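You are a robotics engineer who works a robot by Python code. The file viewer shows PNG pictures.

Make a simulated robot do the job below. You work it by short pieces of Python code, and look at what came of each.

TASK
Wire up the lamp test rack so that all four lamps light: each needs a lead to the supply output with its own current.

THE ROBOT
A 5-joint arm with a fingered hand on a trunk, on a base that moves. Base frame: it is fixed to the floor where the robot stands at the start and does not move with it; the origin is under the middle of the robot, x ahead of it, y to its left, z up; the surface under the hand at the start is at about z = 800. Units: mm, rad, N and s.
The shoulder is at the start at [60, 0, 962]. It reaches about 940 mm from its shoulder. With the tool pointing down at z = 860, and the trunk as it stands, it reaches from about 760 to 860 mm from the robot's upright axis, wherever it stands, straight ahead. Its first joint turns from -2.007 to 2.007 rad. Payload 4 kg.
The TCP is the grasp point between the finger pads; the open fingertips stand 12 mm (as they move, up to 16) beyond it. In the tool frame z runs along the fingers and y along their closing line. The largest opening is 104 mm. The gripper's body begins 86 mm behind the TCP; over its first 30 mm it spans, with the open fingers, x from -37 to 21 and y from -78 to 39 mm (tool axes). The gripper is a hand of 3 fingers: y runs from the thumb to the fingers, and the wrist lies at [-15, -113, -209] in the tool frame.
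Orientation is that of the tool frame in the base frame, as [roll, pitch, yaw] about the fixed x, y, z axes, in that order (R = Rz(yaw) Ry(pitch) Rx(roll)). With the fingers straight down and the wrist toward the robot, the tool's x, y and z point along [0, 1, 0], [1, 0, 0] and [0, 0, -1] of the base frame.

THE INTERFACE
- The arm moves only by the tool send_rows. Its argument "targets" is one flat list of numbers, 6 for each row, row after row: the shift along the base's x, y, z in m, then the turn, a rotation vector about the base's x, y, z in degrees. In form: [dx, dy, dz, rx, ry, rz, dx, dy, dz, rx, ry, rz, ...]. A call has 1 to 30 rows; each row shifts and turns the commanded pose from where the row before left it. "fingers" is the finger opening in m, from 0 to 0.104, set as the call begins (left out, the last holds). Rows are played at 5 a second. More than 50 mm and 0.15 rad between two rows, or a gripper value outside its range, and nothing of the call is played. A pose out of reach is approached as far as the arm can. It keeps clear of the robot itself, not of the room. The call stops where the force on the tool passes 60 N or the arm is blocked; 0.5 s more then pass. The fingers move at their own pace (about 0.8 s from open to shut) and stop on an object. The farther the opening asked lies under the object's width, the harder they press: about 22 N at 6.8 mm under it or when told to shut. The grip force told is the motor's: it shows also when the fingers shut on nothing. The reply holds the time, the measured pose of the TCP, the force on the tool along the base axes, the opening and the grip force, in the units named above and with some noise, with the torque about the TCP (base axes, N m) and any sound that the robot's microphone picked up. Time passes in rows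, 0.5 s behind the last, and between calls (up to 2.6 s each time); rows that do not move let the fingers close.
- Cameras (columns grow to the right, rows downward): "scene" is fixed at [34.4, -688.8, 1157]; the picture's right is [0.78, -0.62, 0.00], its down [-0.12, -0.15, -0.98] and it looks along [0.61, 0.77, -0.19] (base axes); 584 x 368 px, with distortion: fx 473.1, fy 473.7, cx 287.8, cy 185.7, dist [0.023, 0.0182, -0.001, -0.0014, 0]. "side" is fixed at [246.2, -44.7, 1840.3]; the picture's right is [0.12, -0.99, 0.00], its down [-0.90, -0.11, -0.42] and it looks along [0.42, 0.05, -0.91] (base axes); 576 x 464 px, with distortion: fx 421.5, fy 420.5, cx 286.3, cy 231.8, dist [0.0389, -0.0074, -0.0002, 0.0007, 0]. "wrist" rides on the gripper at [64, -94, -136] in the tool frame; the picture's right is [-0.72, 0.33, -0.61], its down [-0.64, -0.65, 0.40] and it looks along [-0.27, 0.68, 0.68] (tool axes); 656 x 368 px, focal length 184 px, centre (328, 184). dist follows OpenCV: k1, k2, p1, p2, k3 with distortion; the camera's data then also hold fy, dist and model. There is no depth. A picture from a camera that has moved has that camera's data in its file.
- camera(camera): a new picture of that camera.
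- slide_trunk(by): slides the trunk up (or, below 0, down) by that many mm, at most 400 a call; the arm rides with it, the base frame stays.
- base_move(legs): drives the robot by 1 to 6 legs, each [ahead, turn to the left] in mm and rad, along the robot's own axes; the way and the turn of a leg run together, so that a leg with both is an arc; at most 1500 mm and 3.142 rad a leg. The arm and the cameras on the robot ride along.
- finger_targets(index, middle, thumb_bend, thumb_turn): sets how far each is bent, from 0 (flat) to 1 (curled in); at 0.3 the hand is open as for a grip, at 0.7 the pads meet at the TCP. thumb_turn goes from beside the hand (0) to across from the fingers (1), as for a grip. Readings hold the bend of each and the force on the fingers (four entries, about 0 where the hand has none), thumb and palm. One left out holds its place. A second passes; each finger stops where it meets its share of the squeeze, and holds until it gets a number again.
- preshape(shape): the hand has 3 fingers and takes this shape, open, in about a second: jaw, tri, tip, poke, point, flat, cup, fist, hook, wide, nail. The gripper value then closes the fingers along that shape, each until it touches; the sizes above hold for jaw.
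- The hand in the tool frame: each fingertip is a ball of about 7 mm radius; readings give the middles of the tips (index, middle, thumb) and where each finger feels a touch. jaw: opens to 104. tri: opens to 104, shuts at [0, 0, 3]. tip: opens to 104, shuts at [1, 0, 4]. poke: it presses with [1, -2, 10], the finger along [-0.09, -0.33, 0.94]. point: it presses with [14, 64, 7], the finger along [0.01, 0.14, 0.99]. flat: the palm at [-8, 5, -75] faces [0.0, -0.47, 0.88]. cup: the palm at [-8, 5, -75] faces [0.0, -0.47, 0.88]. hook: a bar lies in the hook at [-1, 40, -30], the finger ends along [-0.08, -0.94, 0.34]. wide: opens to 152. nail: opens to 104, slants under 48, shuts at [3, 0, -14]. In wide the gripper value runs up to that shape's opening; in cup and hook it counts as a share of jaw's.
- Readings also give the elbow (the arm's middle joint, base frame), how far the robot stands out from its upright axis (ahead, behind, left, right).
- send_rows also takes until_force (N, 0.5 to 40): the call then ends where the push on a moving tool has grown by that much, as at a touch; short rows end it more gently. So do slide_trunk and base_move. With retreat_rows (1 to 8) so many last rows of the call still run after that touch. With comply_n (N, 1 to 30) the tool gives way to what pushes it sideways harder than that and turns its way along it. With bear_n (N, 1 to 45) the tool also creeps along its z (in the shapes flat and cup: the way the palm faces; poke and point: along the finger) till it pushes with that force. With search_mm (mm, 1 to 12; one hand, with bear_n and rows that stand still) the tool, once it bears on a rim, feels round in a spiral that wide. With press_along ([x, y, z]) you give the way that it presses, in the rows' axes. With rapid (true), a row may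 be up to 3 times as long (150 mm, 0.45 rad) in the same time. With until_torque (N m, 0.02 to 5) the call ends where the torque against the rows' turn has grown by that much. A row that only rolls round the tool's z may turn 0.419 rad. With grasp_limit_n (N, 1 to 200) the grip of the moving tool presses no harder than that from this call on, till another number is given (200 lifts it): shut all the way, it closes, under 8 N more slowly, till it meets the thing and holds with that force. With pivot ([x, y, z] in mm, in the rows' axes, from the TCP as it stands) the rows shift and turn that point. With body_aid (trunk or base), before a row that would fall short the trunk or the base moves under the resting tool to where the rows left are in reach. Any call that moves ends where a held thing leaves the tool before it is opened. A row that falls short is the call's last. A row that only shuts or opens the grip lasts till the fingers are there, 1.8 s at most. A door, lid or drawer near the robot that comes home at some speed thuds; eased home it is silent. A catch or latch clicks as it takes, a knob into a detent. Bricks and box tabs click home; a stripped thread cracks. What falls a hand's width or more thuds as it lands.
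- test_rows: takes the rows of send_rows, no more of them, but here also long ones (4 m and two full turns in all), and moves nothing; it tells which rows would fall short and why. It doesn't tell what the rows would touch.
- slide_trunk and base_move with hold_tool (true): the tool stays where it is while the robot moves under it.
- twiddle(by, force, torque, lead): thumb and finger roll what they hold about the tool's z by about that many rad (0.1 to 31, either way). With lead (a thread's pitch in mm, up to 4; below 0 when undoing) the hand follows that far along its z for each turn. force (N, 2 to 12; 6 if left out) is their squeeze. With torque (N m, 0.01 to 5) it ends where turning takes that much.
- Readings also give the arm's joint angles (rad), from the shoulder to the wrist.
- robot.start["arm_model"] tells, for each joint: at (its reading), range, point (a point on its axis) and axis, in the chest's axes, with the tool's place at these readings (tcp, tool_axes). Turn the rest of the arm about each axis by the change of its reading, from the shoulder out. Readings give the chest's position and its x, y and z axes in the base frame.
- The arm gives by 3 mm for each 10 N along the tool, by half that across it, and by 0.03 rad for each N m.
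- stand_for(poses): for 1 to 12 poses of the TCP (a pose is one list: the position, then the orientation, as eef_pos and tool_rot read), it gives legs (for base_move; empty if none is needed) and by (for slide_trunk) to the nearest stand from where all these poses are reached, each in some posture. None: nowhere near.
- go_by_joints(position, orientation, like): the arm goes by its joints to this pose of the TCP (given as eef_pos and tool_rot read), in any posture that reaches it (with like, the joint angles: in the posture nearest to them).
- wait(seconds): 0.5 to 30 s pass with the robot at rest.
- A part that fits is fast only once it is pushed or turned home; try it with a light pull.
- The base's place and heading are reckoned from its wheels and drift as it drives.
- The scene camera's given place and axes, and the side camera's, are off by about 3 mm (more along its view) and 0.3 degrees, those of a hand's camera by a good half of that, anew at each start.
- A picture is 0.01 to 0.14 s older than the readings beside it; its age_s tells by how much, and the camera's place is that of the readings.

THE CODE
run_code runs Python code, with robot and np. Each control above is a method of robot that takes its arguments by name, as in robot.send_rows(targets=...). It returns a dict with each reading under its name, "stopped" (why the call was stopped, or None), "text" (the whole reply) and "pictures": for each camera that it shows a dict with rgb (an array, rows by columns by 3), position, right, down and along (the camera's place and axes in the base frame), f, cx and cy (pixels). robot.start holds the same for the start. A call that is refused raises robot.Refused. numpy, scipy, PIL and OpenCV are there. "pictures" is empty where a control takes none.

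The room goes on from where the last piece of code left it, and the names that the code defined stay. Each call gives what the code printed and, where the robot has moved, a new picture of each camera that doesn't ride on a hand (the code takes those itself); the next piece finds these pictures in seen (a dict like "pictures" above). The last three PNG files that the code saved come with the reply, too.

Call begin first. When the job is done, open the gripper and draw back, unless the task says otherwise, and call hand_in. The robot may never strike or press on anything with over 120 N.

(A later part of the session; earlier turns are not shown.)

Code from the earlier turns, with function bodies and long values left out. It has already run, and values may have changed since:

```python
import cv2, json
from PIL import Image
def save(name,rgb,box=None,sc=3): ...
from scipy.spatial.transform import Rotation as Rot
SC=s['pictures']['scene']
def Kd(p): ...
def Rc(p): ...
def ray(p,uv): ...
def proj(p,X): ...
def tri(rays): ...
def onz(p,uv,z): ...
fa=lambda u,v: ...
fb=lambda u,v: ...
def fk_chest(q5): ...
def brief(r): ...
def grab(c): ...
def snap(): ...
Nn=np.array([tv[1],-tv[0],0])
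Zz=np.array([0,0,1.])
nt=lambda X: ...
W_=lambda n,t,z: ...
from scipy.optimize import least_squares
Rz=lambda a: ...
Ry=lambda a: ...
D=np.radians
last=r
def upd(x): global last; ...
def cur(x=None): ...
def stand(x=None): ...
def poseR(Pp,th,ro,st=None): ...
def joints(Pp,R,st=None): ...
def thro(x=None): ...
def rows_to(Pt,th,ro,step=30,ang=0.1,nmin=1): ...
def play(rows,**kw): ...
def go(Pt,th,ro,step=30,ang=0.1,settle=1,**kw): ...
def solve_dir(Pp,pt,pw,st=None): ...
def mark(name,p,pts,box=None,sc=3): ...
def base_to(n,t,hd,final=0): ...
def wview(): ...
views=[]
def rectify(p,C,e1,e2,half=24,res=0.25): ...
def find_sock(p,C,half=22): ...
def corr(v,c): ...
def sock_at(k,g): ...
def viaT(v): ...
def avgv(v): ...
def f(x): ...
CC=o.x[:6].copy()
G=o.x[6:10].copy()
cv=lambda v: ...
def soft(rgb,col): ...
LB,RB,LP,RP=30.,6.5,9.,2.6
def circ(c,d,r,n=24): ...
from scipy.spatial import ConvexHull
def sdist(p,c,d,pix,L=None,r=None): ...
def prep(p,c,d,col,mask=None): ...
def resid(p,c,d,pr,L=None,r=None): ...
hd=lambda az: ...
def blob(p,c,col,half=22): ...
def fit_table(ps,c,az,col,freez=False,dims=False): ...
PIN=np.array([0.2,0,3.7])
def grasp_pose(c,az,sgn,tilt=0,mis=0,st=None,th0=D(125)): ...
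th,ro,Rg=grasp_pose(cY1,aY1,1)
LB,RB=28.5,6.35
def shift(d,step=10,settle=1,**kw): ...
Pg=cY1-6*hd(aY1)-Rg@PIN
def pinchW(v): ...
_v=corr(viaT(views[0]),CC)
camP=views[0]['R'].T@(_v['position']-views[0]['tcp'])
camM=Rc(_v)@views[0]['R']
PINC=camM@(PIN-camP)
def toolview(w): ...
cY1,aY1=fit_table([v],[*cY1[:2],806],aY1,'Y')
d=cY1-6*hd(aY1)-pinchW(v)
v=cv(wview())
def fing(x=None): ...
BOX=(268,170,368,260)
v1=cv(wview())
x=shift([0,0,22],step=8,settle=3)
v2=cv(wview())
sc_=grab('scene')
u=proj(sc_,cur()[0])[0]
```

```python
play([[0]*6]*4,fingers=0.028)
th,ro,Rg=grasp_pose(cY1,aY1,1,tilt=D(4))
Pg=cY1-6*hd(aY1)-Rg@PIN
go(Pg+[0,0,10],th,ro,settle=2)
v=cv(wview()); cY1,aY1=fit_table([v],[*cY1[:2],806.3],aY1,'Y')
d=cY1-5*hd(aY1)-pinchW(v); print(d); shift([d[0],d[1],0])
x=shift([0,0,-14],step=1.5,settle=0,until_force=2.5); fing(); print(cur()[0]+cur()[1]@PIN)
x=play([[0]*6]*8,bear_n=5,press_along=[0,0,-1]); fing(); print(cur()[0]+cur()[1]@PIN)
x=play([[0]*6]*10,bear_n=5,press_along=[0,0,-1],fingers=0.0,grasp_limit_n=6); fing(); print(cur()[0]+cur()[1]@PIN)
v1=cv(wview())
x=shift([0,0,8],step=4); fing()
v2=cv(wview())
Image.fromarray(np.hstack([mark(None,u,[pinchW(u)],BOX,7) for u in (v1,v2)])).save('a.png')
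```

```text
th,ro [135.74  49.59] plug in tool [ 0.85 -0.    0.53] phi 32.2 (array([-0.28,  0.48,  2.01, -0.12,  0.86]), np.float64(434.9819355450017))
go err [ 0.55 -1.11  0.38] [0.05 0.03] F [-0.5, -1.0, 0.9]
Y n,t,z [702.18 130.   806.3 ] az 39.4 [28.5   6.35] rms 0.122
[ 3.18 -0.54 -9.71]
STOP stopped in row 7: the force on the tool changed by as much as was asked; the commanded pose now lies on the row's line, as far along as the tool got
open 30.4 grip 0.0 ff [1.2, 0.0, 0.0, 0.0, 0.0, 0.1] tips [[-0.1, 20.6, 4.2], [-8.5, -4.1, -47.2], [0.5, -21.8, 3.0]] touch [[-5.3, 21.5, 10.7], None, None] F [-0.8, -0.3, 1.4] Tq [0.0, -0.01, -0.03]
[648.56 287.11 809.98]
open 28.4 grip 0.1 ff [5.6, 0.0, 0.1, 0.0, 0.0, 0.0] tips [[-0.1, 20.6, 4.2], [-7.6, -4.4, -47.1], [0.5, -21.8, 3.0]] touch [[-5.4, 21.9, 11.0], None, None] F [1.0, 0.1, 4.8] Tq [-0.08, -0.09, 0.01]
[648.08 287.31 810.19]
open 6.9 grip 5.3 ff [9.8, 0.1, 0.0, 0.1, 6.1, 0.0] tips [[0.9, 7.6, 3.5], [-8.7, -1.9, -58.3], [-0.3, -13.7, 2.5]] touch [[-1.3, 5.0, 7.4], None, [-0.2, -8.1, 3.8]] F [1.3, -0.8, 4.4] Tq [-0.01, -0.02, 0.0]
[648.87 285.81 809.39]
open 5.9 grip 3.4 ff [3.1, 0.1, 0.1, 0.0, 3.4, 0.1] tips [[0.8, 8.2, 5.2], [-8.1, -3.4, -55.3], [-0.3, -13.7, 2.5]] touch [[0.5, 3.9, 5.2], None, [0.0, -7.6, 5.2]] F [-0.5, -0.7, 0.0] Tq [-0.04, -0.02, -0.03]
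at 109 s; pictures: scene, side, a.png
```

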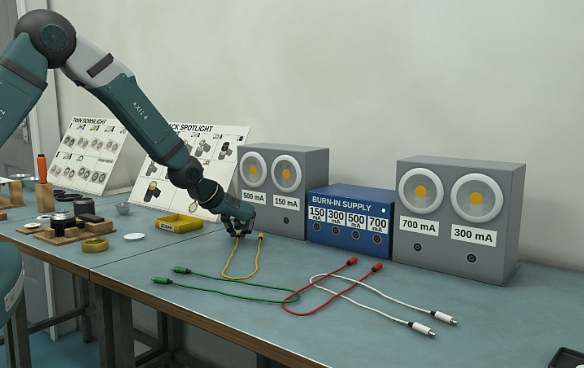

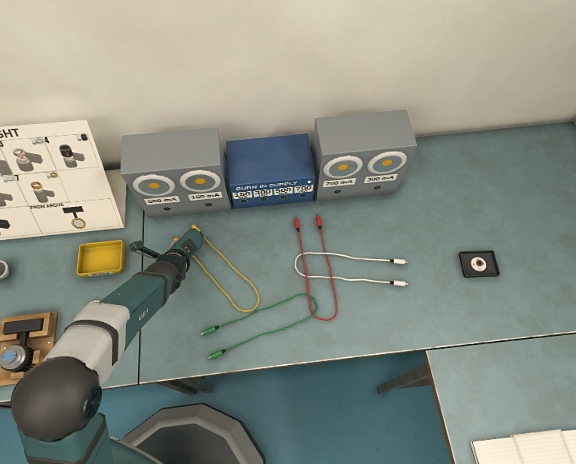

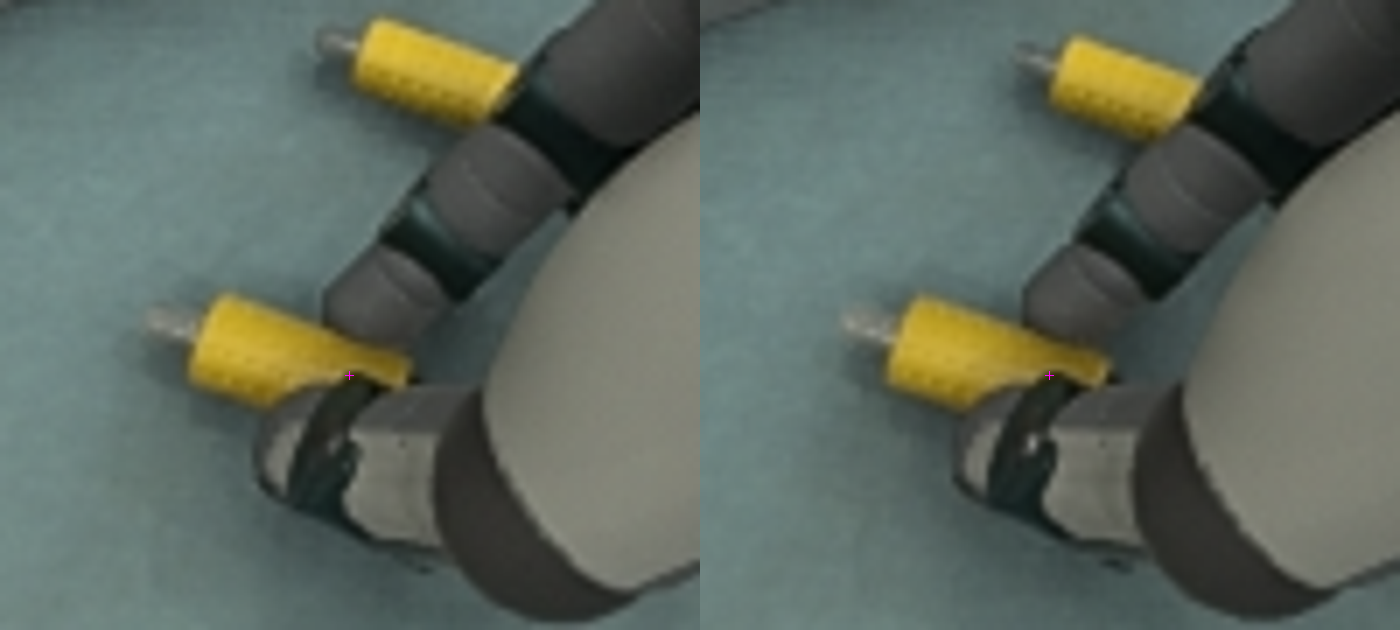

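```python
vs=[]
upd(robot.wait(seconds=4)); fing(); vs.append(cv(wview()))
for gl in (9,13,20):
    x=play([[0]*6]*10,fingers=0.0,grasp_limit_n=gl); fing(); vs.append(cv(wview()))
    if x['stopped'] or x['opening']<1: break
Image.fromarray(np.hstack([mark(None,u,[pinchW(u)],(278,190,348,250),5.4) for u in vs])).save('a.png')
```

```text
open 5.9 grip 2.7 ff [3.3, 0.1, 0.1, 0.1, 3.4, 0.0] tips [[0.8, 8.2, 5.2], [-7.9, -3.8, -53.3], [-0.3, -13.7, 2.5]] touch [[0.0, 4.9, 6.4], None, [-0.2, -7.5, 5.2]] F [0.2, -0.3, 0.1] Tq [0.02, -0.01, -0.02]
open 5.1 grip 4.1 ff [4.3, 0.1, 0.0, 0.0, 4.4, 0.0] tips [[1.2, 8.2, 4.4], [-8.3, -2.5, -55.3], [0.4, -13.1, 3.2]] touch [[0.3, 3.9, 6.3], None, [-0.4, -8.3, 5.2]] F [-0.8, 0.5, -0.6] Tq [0.0, 0.02, 0.0]
open 5.4 grip 5.5 ff [5.0, 0.1, 0.0, 0.0, 5.5, 0.0] tips [[0.9, 7.8, 4.4], [-7.9, -2.3, -57.8], [0.0, -13.3, 2.9]] touch [[-1.0, 3.9, 5.0], None, [0.1, -8.0, 5.5]] F [0.1, -0.4, 0.3] Tq [0.01, -0.03, 0.03]
open 4.6 grip 9.1 ff [7.9, 0.0, 0.1, 0.0, 7.7, 0.0] tips [[0.9, 7.8, 4.4], [-7.8, -3.0, -58.6], [-0.1, -13.1, 2.6]] touch [[0.7, 3.9, 6.5], None, [-1.2, -7.9, 5.6]] F [0.2, -1.1, -0.2] Tq [0.0, 0.01, -0.01]
at 119 s; pictures: scene, side, a.png
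```

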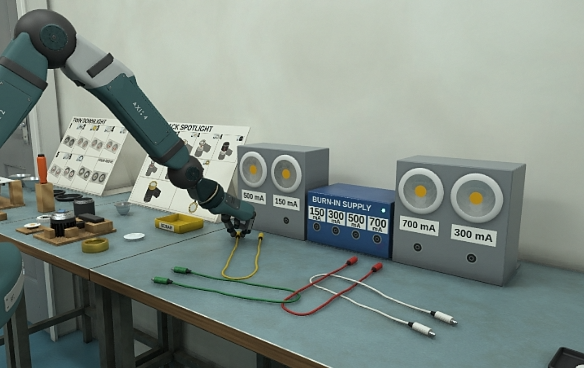

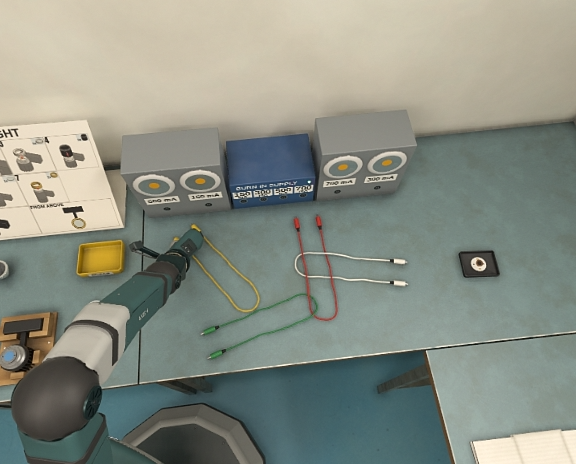

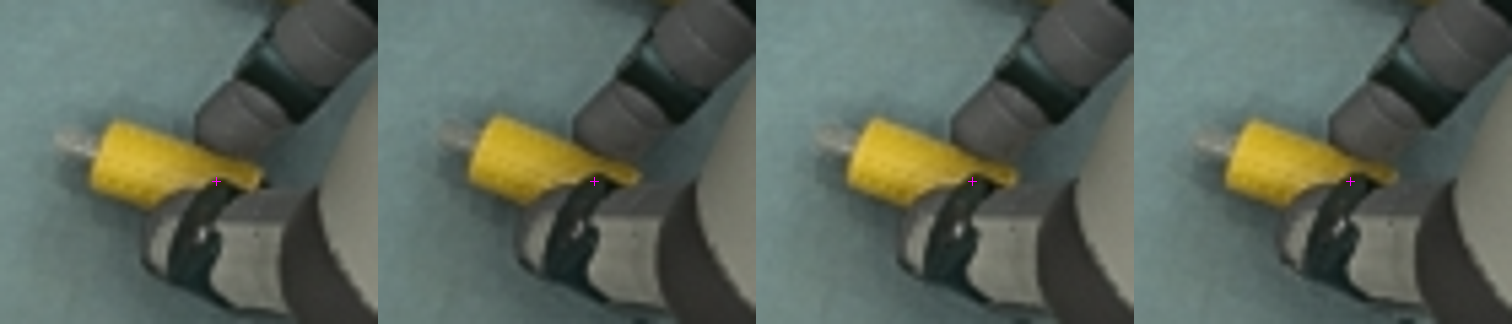

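```python
def handmask(rgb):
    a=cv2.GaussianBlur(rgb,(0,0),0.7).astype(int); R_,G_,B_=a[...,0],a[...,1],a[...,2]
    m=((np.abs(G_-R_)<10)&(np.abs(G_-B_)<16))|(a.max(2)<62)
    m=cv2.morphologyEx(m.astype(np.uint8),cv2.MORPH_OPEN,np.ones((5,5),np.uint8))
    return cv2.dilate(m,np.ones((5,5),np.uint8))>0
def dvec(a,b): return np.array([np.cos(a)*np.cos(b),np.sin(b),np.sin(a)*np.cos(b)])
def fit_held(w,col,pin,d0,mask,s0=5,sy=D(2),sp=D(6),verbose=True):
    p=toolview(w); a0=np.arctan2(d0[2],d0[0]); b0=np.arcsin(d0[1]); x=np.array([*(pin+d0*s0),a0,b0])
    for it in range(3):
        pr=prep(p,x[:3],dvec(*x[3:]),col,mask)
        def f(x):
            d=dvec(*x[3:]); off=pin-x[:3]; off=off-d*(off@d)
            return np.r_[resid(p,x[:3],d,pr)/0.3,off/0.8,(x[3]-a0)/sp,(x[4]-b0)/sy]
        o=least_squares(f,x,x_scale=[1,1,1,.05,.05]); x=o.x
    d=dvec(*x[3:])
    if verbose: print('held c',x[:3],'phi,yaw',np.degrees(x[3:]),'tip',x[:3]+d*(LB/2+LP),'ahead of pinch %.1f'%((x[:3]-pin)@d),'rms %.3f'%(o.fun[:-5].std()*.3))
    return x[:3],d
def outline(im,p,c,d,box,sc,colr=(255,0,255)):
    for pts in (np.vstack([circ(c+d*LB/2,d,RB),circ(c-d*LB/2,d,RB)]),np.vstack([circ(c+d*LB/2,d,RP),circ(c+d*(LB/2+LP-1.5),d,RP),circ(c+d*(LB/2+LP),d,1.2)])):
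        uv=(proj(p,pts)-box[:2])*sc; cv2.polylines(im,[np.round(uv[ConvexHull(uv).vertices]).astype(np.int32)],True,colr,1)
    return im
x=shift([0,0,30],step=6,settle=2); fing()
w=wview(); HM=handmask(w['rgb']); 
tc=[t for t in last['touch'] if t]; pin=np.mean(tc,0); print(pin)
pc,pd=fit_held(w,'Y',pin,Rg.T@hd(aY1),HM)
a=outline(mark(None,w,[],BOX,7),toolview(w),pc,pd,BOX,7)
w2=dict(w); w2['rgb']=np.where(HM[...,None],w['rgb']//3,w['rgb']); b=mark(None,w2,[],BOX,7)
Image.fromarray(np.hstack([a,b])).save('a.png')
NR=lambda:Rz(G[3]/1000)@Nn
def aim(k,gap,off=(0,0)):
    n=NR(); t=np.cross(Zz,n); tip=sock_at(k,G)-n*gap+t*off[0]+Zz*off[1]; Pp=tip.copy()
    for i in range(4):
        th,ro=solve_dir(Pp,pd,n); R=poseR(Pp,th,ro); Pp=tip-R@(pc+pd*(LB/2+LP))
    return Pp,th,ro,R
Pp,th,ro,R=aim('L500',25); print(nt(Pp),np.degrees([th,ro]),'tilt',np.degrees(np.arcsin(-R[2,1])),'cam',nt(Pp+R@camP))
go(Pp,th,ro,step=10,ang=0.05,settle=2); fing()
w=wview(); pc,pd=fit_held(w,'Y',pin,pd,HM)
Image.fromarray(outline(mark(None,cv(w),[sock_at('L500',G)],(238,160,368,270),9),toolview(w),pc,pd,(238,160),9)).save('b.png')
```

```text
open 4.6 grip 8.9 ff [7.6, 0.0, 0.1, 0.0, 7.5, 0.0] tips [[0.9, 7.8, 4.4], [-7.8, -3.0, -58.6], [-0.1, -13.1, 2.6]] touch [[-0.1, 4.8, 6.0], None, [-0.4, -7.8, 5.5]] F [-0.1, -0.8, -0.3] Tq [0.02, 0.03, -0.06]
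[-0.25 -1.5   5.75]
held c [ 3.8  -1.02  8.88] phi,yaw [34.99  1.41] tip [22.84 -0.45 22.2 ] ahead of pinch 5.1 rms 0.082
[730.2  150.21 847.13] [151.22  99.17] tilt 36.071905102876435 cam [ 702.93  136.62 1019.97]
go err [0.93 0.32 0.87] [0.5  0.12] F [0.0, -0.9, -0.3]
open 4.6 grip 9.1 ff [7.7, 0.1, 0.0, 0.1, 7.2, 0.1] tips [[0.9, 7.8, 4.4], [-7.8, -3.0, -58.6], [-0.1, -13.1, 2.6]] touch [[0.1, 4.2, 6.0], None, [-1.0, -8.6, 4.8]] F [0.0, -0.9, -0.3] Tq [0.0, 0.0, -0.01]
held c [ 3.69 -1.28  8.94] phi,yaw [37.49  1.75] tip [22.13 -0.57 23.08] ahead of pinch 5.1 rms 0.077
at 126 s; pictures: scene, side, a.png, b.png
```

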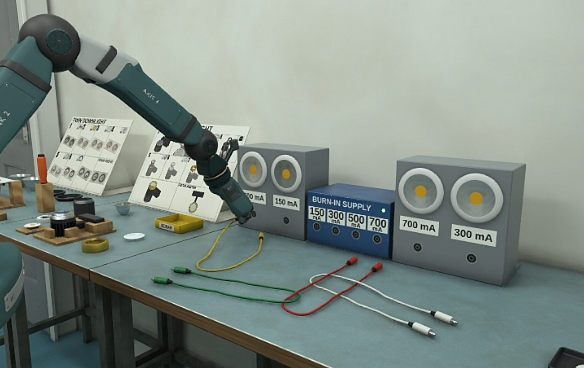

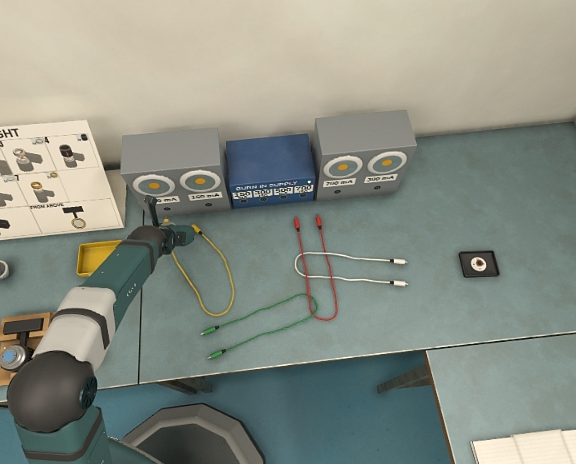

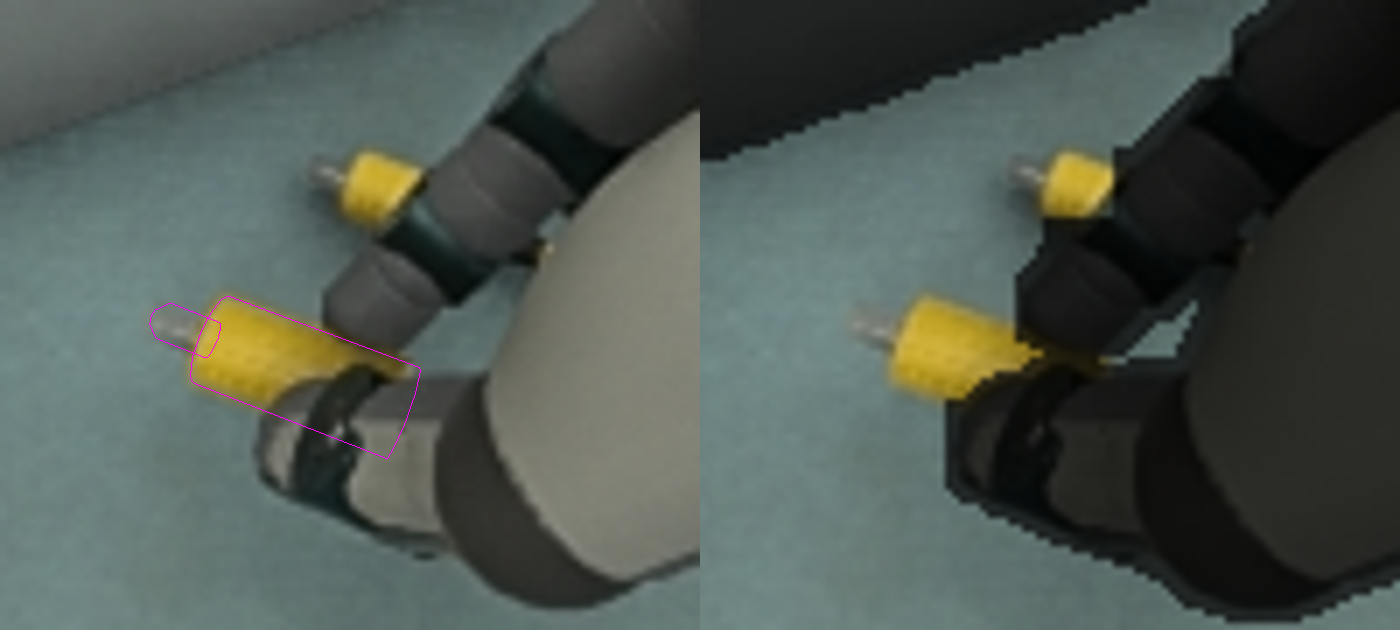

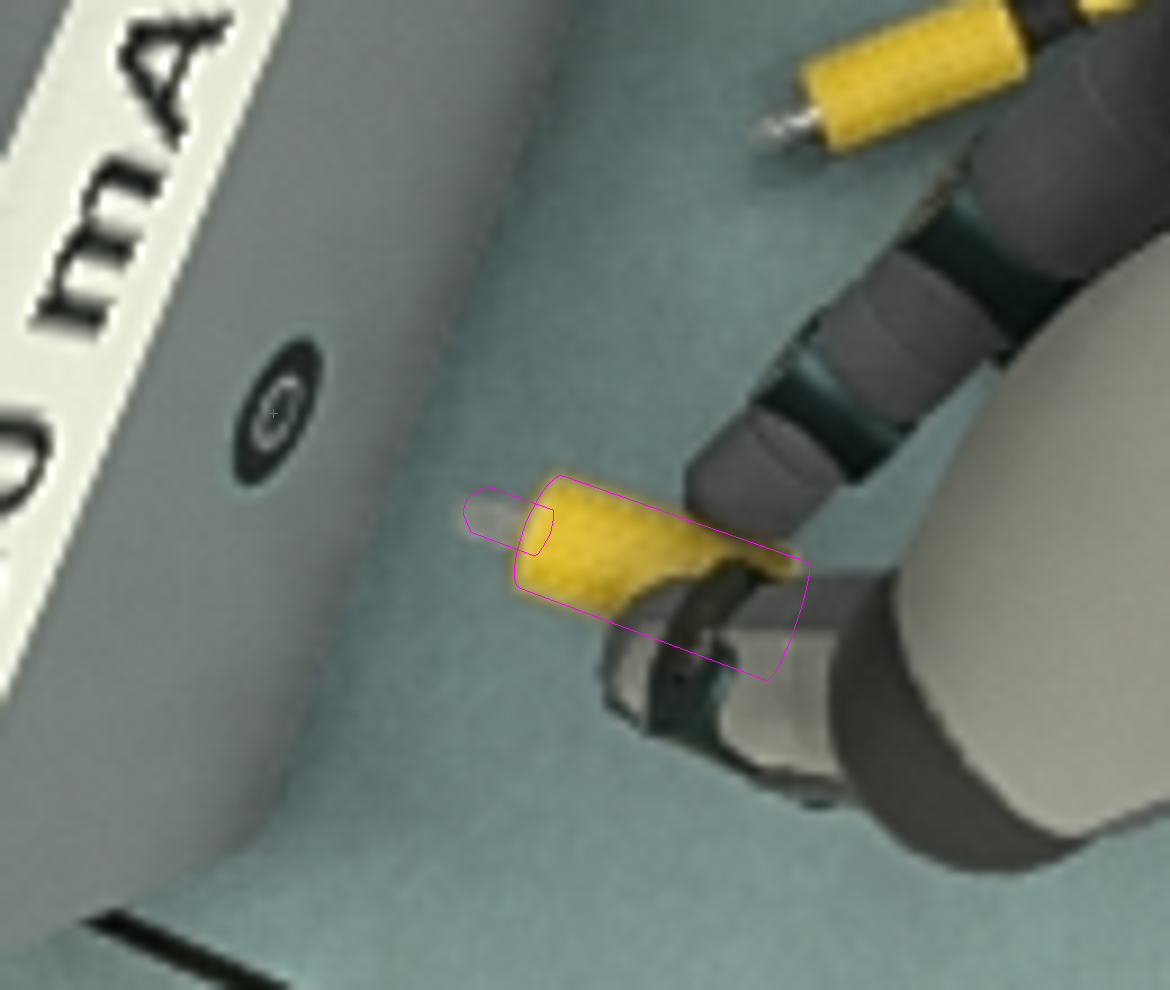

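```python
pd0=Rg.T@hd(aY1)
def rel(k,col,show=None,refit=True):
    global pc,pd
    w=wview(); v=cv(w)
    if refit: pc,pd=fit_held(w,col,pin,pd0,HM,verbose=False)
    Sp=sock_at(k,G); f=find_sock(v,Sp,16); o,u=ray(v,f[1]); S=o+u*((Sp-o)@u)
    Rw=Rc(v).T@camM; toW=lambda X:v['position']+Rw@(X-camP)
    tip=toW(pc+pd*(LB/2+LP)); n=NR(); t=np.cross(Zz,n); e=S-tip; dw=Rw@pd
    print('gap %.1f  sock-tip t %.1f z %.1f | pred err %s sc %.2f | yaw %.1f pitch %.1f | tip tool %s'%(e@n,e@t,e[2],(S-Sp).round(1),f[2],np.degrees(dw@t),np.degrees(dw[2]),(pc+pd*(LB/2+LP)).round(1)))
    if show: Image.fromarray(outline(mark(None,v,[S],(258,175,358,260),10),toolview(w),pc,pd,(258,175),10)).save(show)
    return e@n,e@t,e[2]
def nudge(dn,dt,dz,**kw):
    n=NR(); return shift(n*dn+np.cross(Zz,n)*dt+Zz*dz,**kw)
pc,pd=fit_held(w,'Y',pin,pd0,HM)
g_,et,ez=rel('L500','Y'); nudge(g_-10,et,ez,step=5,settle=2)
g_,et,ez=rel('L500','Y'); nudge(g_-5,et,ez,step=5,settle=2)
g_,et,ez=rel('L500','Y','a.png')
```

```text
held c [ 3.76 -1.34  8.86] phi,yaw [35.53  0.5 ] tip [22.68 -1.13 22.37] ahead of pinch 5.1 rms 0.078
gap 24.7  sock-tip t -2.0 z -1.2 | pred err [-0.3 -0.4 -0.2] sc 0.68 | yaw 1.0 pitch -0.3 | tip tool [22.7 -1.2 22.3]
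gap 11.2  sock-tip t 0.1 z 0.1 | pred err [0.1 0.  0. ] sc 0.71 | yaw 1.0 pitch -0.1 | tip tool [22.7 -1.2 22.3]
gap 5.1  sock-tip t -0.1 z 0.2 | pred err [0.7 0.4 0.3] sc 0.79 | yaw 1.0 pitch -0.4 | tip tool [22.6 -1.1 22.5]
at 128 s; pictures: scene, side, a.png
```

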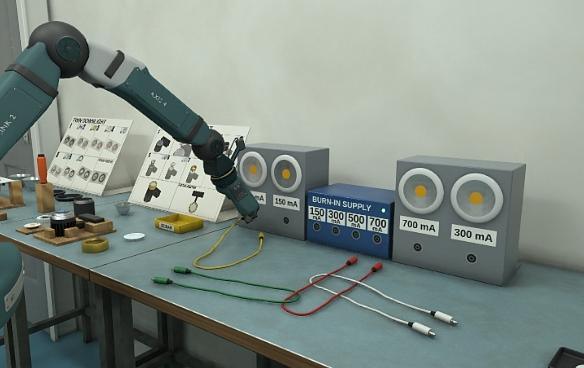

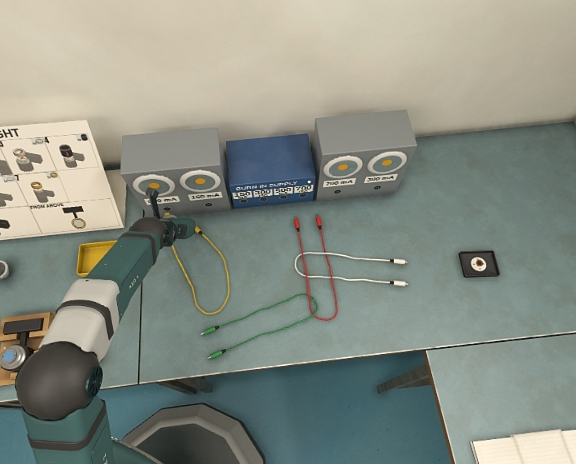

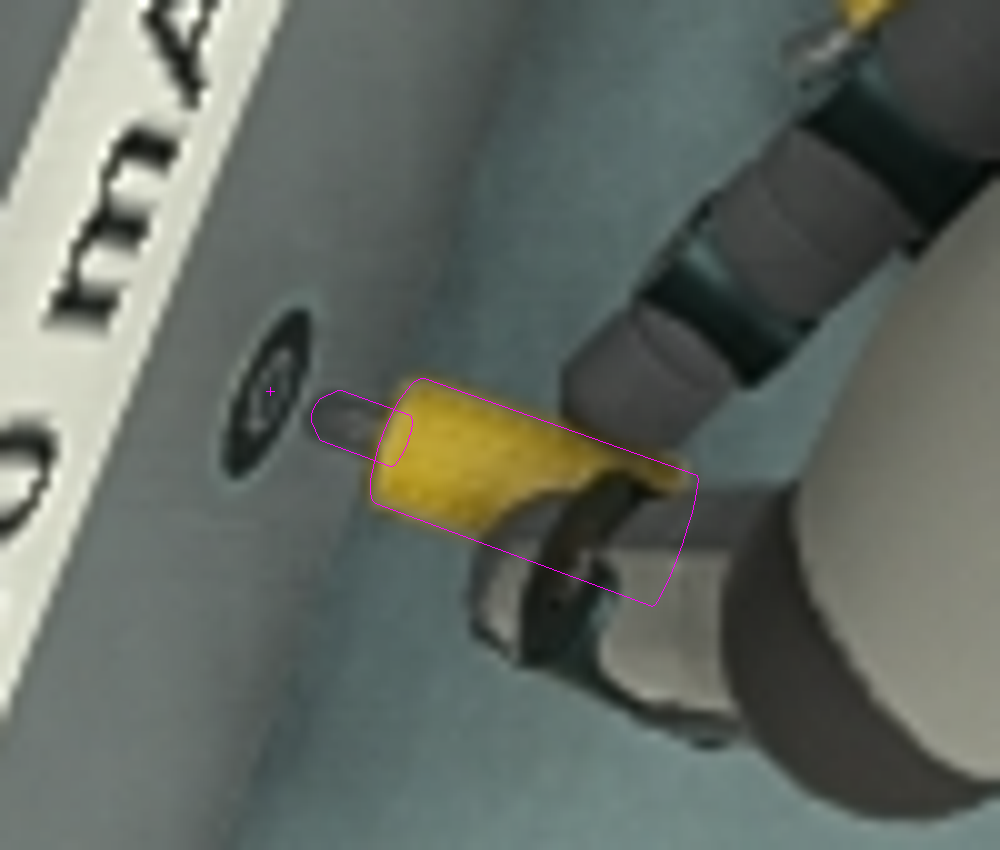

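```python
def Fnt(x=None):
    F=np.array((x or last)['contact_force']); n=NR(); return np.array([F@n,F@np.cross(Zz,n),F[2]])
def tipgap(k):
    p,R=cur(); e=sock_at(k,G)-(p+R@(pc+pd*(LB/2+LP))); n=NR(); return np.array([e@n,e@np.cross(Zz,n),e[2]])
print(tipgap('L500'))
x=nudge(14,0,0,step=0.7,settle=0,until_force=3); print(x['text']); print(tipgap('L500'),Fnt())
rel('L500','Y','a.png')
```

```text
[ 3.32 -0.15 -0.48]
STOP stopped in row 9: the held thing left the tool; the commanded pose is now the measured one
time_s: 130.1
eef_pos: [700.7, 320.7, 845.8]
tool_rot: [-2.407, -0.489, -0.133]
contact_force: [0.2, 0.9, 0.4]
torque: [0.03, 0.04, -0.01]
opening: 0.2
finger_force: 7.3
shape: tip
bend: [0.69, 0.93, 0.7, 1.0]
finger forces: [0.0, 0.0, 0.0, 0.1, 0.0, 0.1]
fingertips: [[2.5, 4.5, 4.3], [-8.7, -4.0, -47.0], [0.5, -8.2, 3.0]]
joint angles: [-0.339, 0.555, 0.0, 1.672, 0.0, 0.419, 1.737]
elbow: [266.6, 265.2, 1231.3]
joints allow a turn about the tool's z of: [0.0, -0.349]
trunk travel left (down, up): [-475.0, 515.0]
robot x, y, heading: [-1.2, 270.2, -0.283]
stands out: [673.0, 286.0, 326.0, 326.0]
chest position: [0.8, 271.2, 962.4]
chest axes: [[0.9598, -0.2808, 0.0], [0.2808, 0.9598, -0.0001], [0.0001, 0.0001, 1.0]]
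stopped in row 9: the held thing left the tool; the commanded pose is now the measured one
[-0.9   1.01  1.38] [0.41 0.83 0.4 ]
gap 931.1  sock-tip t -250.2 z 2299.5 | pred err [ 0.5 -0.8 -0. ] sc 0.74 | yaw -5.8 pitch 53.0 | tip tool [-1902.8  1137.9  1122.1]
at 130 s; pictures: scene, side, a.png
```

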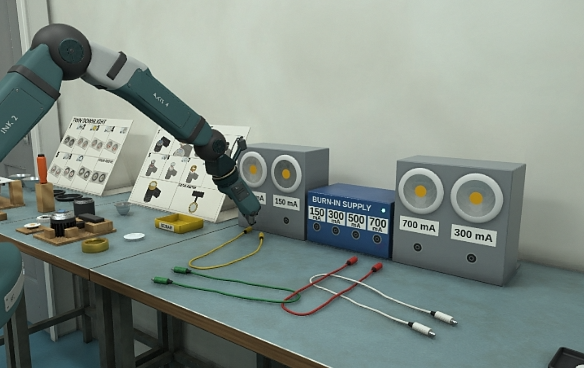

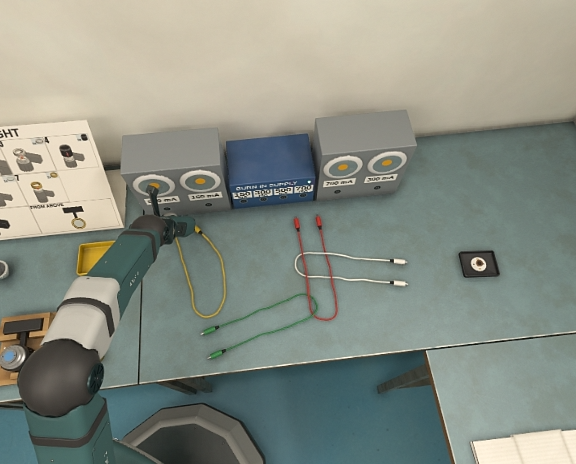

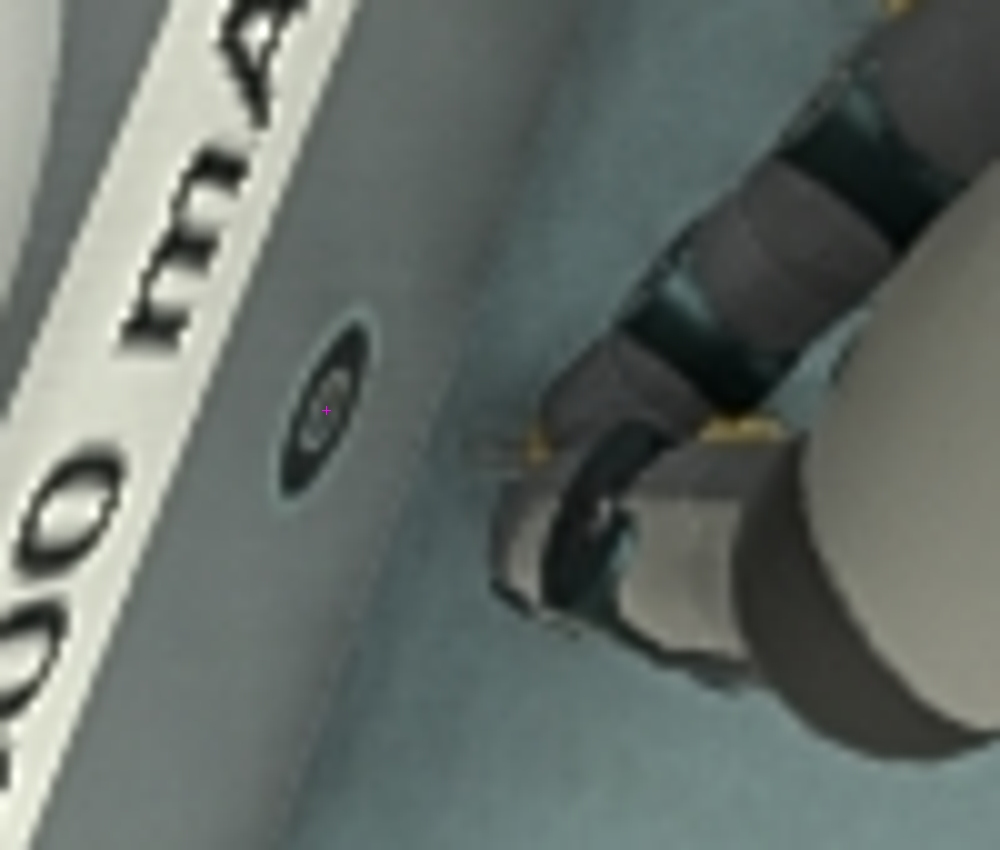

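```python
def fit_table(ps,c,az,col,mask=None,useblob=True,z=806.3):
    c=np.array([c[0],c[1],z],float)
    if useblob: c=blob(ps[0],c,col,28)
    x=np.array([c[0],c[1],az])
    for it in range(4):
        prs=[prep(p,np.r_[x[:2],z],hd(x[2]),col,mask) for p in ps]
        f=lambda x:np.concatenate([resid(p,np.r_[x[:2],z],hd(x[2]),pr) for p,pr in zip(ps,prs)])
        o=least_squares(f,x,x_scale=[1,1,.05]); x=o.x
    c=np.r_[x[:2],z]; print(col,'n,t,z',nt(c),'az %.1f'%np.degrees(x[2]),'rms %.3f'%o.fun.std()); return c,x[2]
def toTool(v,X): return camP+camM.T@(Rc(v)@(X-v['position']))
c,a=fit_table([v1],cY1,aY1,'Y',HM,False); print('on table, tool frame',toTool(v1,c),camM.T@Rc(v1)@hd(a))
nudge(-50,0,40,step=15)
upd(robot.preshape(shape='tip')); tl=[]
for op in (0.08,0.04,0.014):
    play([[0]*6]*6,fingers=op); w=wview(); tv_=toolview(w); box=(270,170,360,290)
    im=mark(None,tv_,[],box,5.5)
    for t_,r_ in zip(w['tips'][[0,2]],(7,8)):
        u=(proj(tv_,t_)[0]-box[:2])*5.5; cv2.circle(im,(int(u[0]),int(u[1])),int(r_*w['f']/((t_-camP)@camM[2])*5.5),(255,0,255),1)
    tl.append(im)
Image.fromarray(np.hstack(tl)).save('a.png'); save('b.png',w['rgb'],None,2)
```

```text
Y n,t,z [701.37 131.77 806.3 ] az 39.1 rms 0.086
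on table, tool frame [ 4.01 -0.63  9.48] [ 0.84 -0.01  0.54]
at 139 s; pictures: scene, side, a.png, b.png
```

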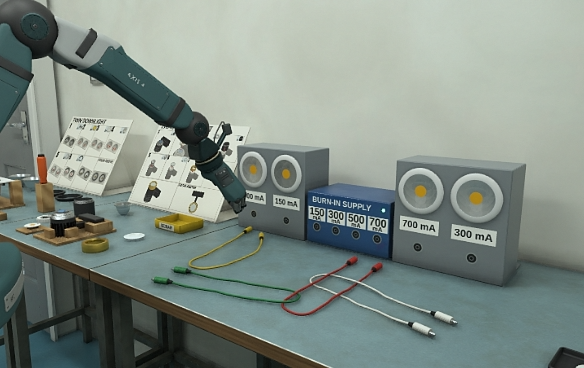

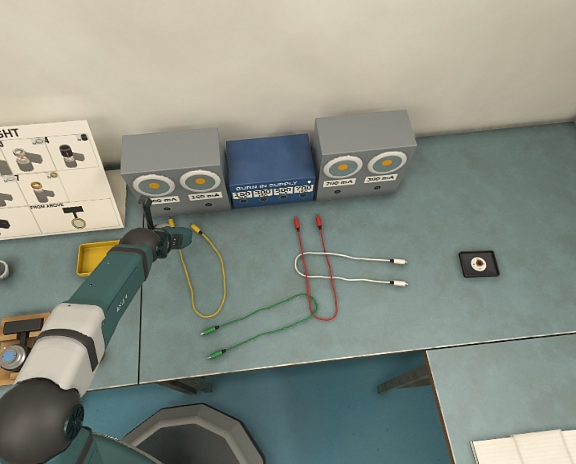

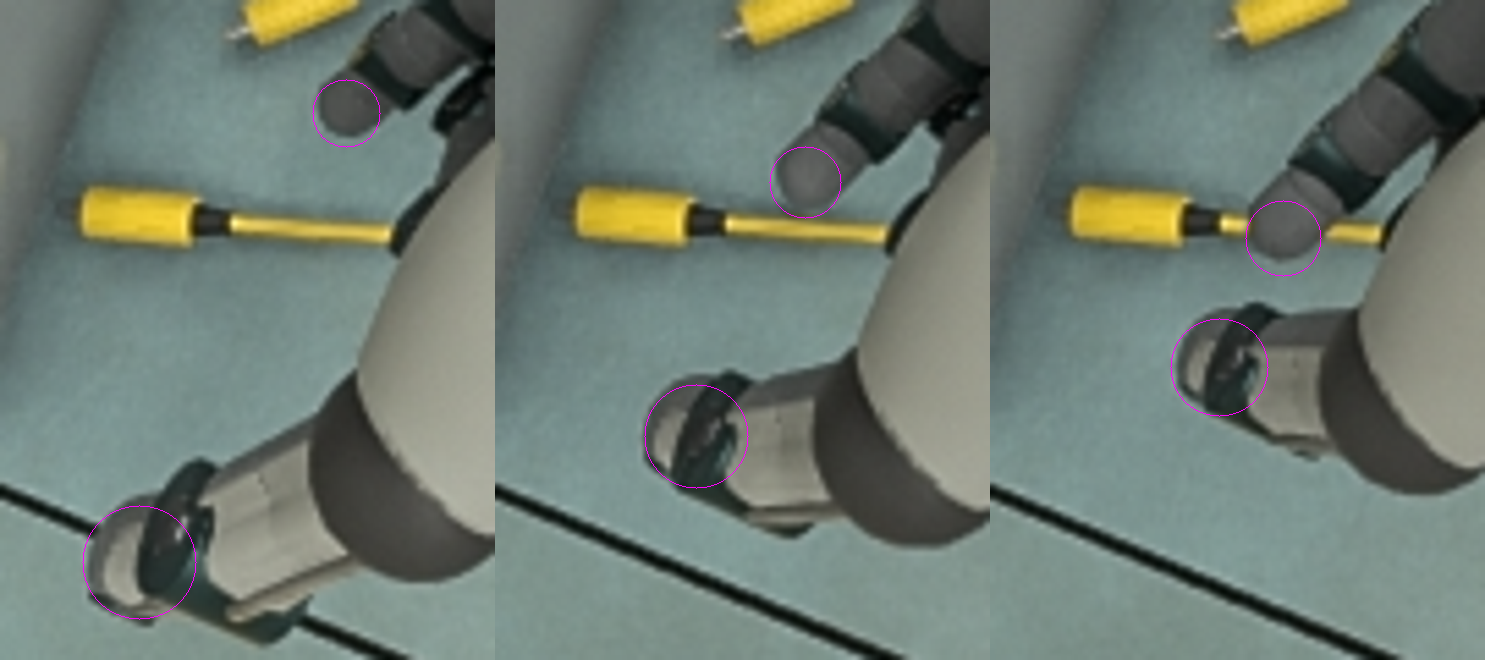

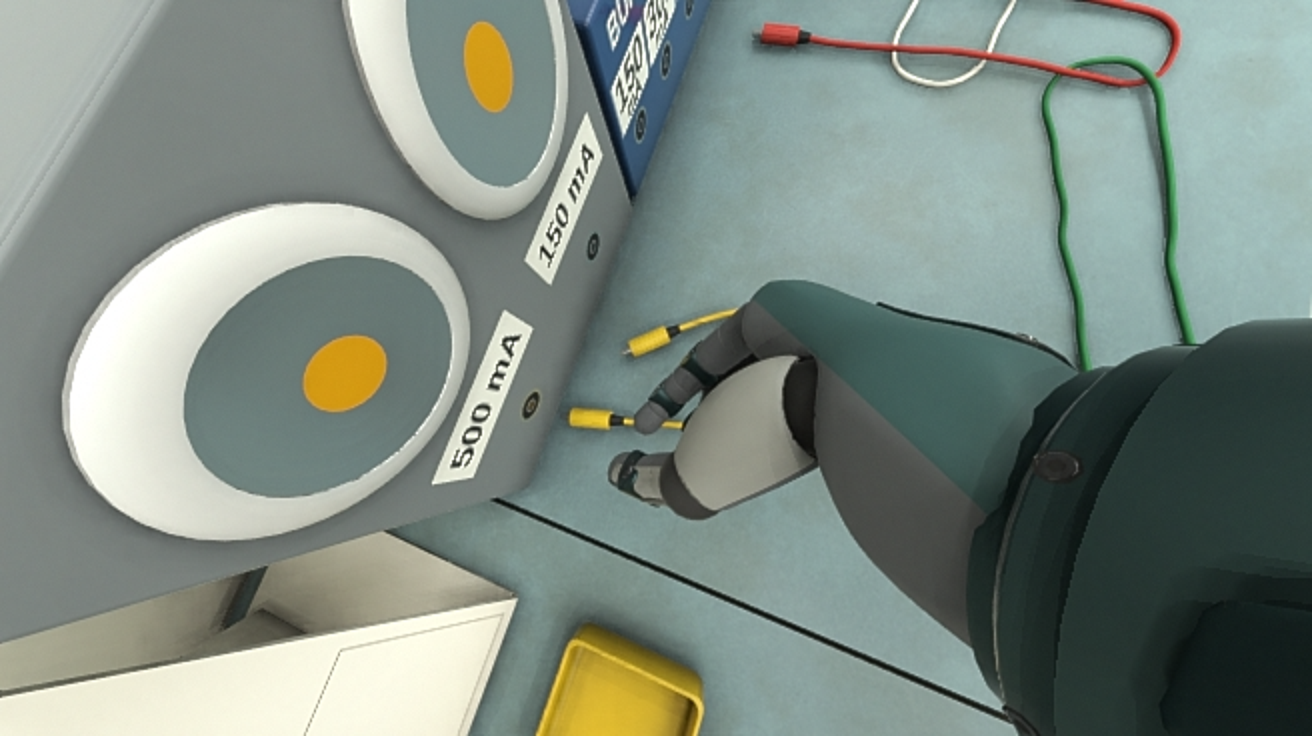

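```python
go(W_(600,60,1120),D(150),D(60))
Pt=np.array(SC['position'])+270*np.array(SC['along'])+np.array([0,0,20]); rv_=Pt-SC['position']; rv_/=np.linalg.norm(rv_); print(Pt)
sols=[]
for sg in (1,-1):
    try:
        th,ro=solve_dir(Pt,np.array([sg,0,0.]),rv_); print(sg,np.degrees([th,ro]),joints(Pt,poseR(Pt,th,ro)))
    except Exception as e: print(e)
for ro_ in (30,45,60):
    for th_ in (120,135,150):
        R=poseR(Pt,D(th_),D(-ro_)); print(th_,-ro_,R.T@rv_,joints(Pt,R)[1])
```

```text
go err [-1.39 -0.21 -0.3 ] [0.  0.1] F [0.1, 0.6, 0.0]
[ 200.07 -481.87 1125.75]
1 [169.52 -40.06] (array([ 1.08,  0.97,  0.21,  1.78, -0.7 ]), np.float64(844.4282555413864), np.float64(2.9586357562766867))
-1 [169.89 138.18] (array([1.11, 0.94, 0.21, 1.81, 2.41]), np.float64(776.8056330585346), np.float64(2.965123699116026))
120 -30 [ 0.87 -0.29 -0.4 ] 646.2656917778736
135 -30 [ 0.93 -0.29 -0.24] 706.7718480911072
150 -30 [ 0.96 -0.25 -0.08] 768.9920456988139
120 -45 [ 0.84 -0.09 -0.54] 644.0388282755197
135 -45 [ 0.92 -0.08 -0.39] 704.2744716287611
150 -45 [ 0.97 -0.04 -0.24] 766.4134629334601
120 -60 [ 0.74  0.08 -0.66] 639.6570545133636
135 -60 [ 0.84  0.11 -0.53] 699.3512839849982
150 -60 [ 0.9   0.17 -0.39] 761.3281339201487
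at 142 s; pictures: scene, side
```

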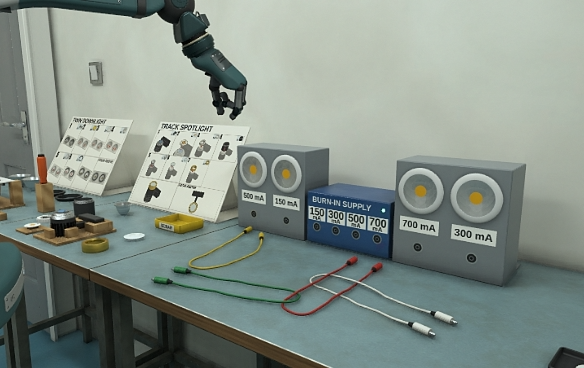

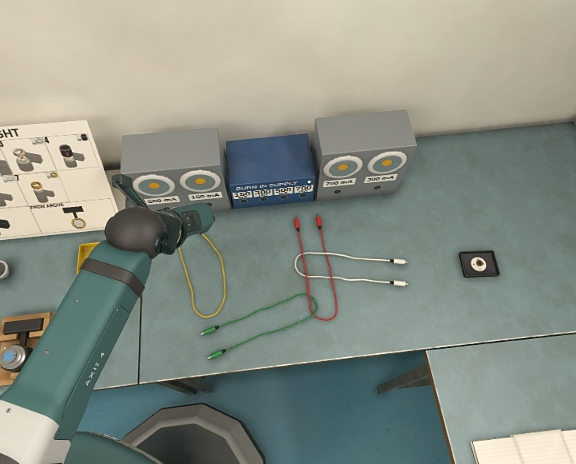

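```python
upd(robot.slide_trunk(by=280)); print(cur()[0],stand())
Pt=np.array([185,-435,1070.]); rv_=Pt-SC['position']; rv_/=np.linalg.norm(rv_)
th,ro=solve_dir(Pt,np.array([1,0,0.]),rv_); print(np.degrees([th,ro]),joints(Pt,poseR(Pt,th,ro)))
go(np.array([520,-150,1200.]),D(150),D(0)); go(np.array([330,-330,1150.]),D(155),ro); go(Pt,th,ro)
ims=[]
def snap():
    p=grab('scene'); u=proj(p,cur()[0])[0]
    ims.append(np.array(Image.fromarray(p['rgb']).crop((int(u[0])-80,int(u[1])-110,int(u[0])+90,int(u[1])+40)).resize((748,660),Image.BICUBIC)))
for sh,op in (('nail',0.024),('nail',0.012),('tip',0.012),('jaw',0.012)):
    if last['shape']!=sh: upd(robot.preshape(shape=sh))
    play([[0]*6]*6,fingers=op); fing(); snap()
Image.fromarray(np.vstack([np.hstack(ims[:2]),np.hstack(ims[2:])])).save('a.png')
upd(robot.preshape(shape='nail')); play([[0]*6]*6,fingers=0.012); ims=[]
go(Pt+[10,20,0],th,ro-D(45)); snap(); go(Pt+[10,20,0],th,ro-D(100)); snap(); print(cur()[1].T@rv_)
Image.fromarray(np.hstack(ims)).save('b.png')
```

```text
[ 569.3  198.4 1398.7] (array([  58.69,  253.75, 1243.  ]), np.float64(-0.2846180826546975))
[158.21 -49.64] (array([ 1.08,  0.98,  0.98,  0.8 , -0.87]), np.float64(647.1481634493823), np.float64(2.7613396820063123))
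go err [ 0.7 -1.5  2.2] [0.17 0.17] F [0.1, -0.1, 0.7]
go err [ 0.2  0.  -1.7] [-0.19  0.02] F [0.7, 0.6, 0.2]
go err [0.9 2.8 0.1] [-0.13  0.25] F [0.3, 0.7, 0.7]
open 24.4 grip 0.1 ff [0.0, 0.0, 0.0, 0.1, 0.0, 0.1] tips [[2.2, 19.0, -13.5], [-8.8, -4.0, -47.2], [2.4, -19.7, -14.7]] touch None F [0.6, -1.0, 0.7] Tq [-0.01, -0.01, 0.0]
open 11.1 grip 0.0 ff [0.0, 0.0, 0.0, 0.1, 0.0, 0.1] tips [[2.9, 13.2, -12.5], [-8.8, -4.0, -47.2], [3.7, -13.9, -15.0]] touch None F [0.5, -0.4, 1.0] Tq [-0.02, -0.01, -0.01]
open 10.4 grip 0.0 ff [0.1, 0.0, 0.0, 0.0, 0.1, 0.0] tips [[1.2, 12.6, 3.6], [-8.8, -4.0, -47.2], [0.4, -14.3, 3.4]] touch None F [0.5, -0.7, 0.0] Tq [0.0, -0.01, 0.05]
open 13.3 grip 0.1 ff [0.0, 0.1, 0.1, 0.0, 0.1, 0.0] tips [[5.8, 13.7, 3.7], [-10.6, 12.3, 4.2], [1.0, -14.7, 3.3]] touch None F [0.2, 0.5, 0.5] Tq [0.0, -0.04, 0.01]
go err [-0.7 -1.9  1.5] [ 0.1  -0.07] F [0.4, 0.4, 0.1]
go err [-1.3  0.2  0.7] [-0.02 -0.25] F [-0.3, 0.4, -0.2]
[-0.21  0.79 -0.58]
at 178 s; pictures: scene, side, a.png, b.png
```

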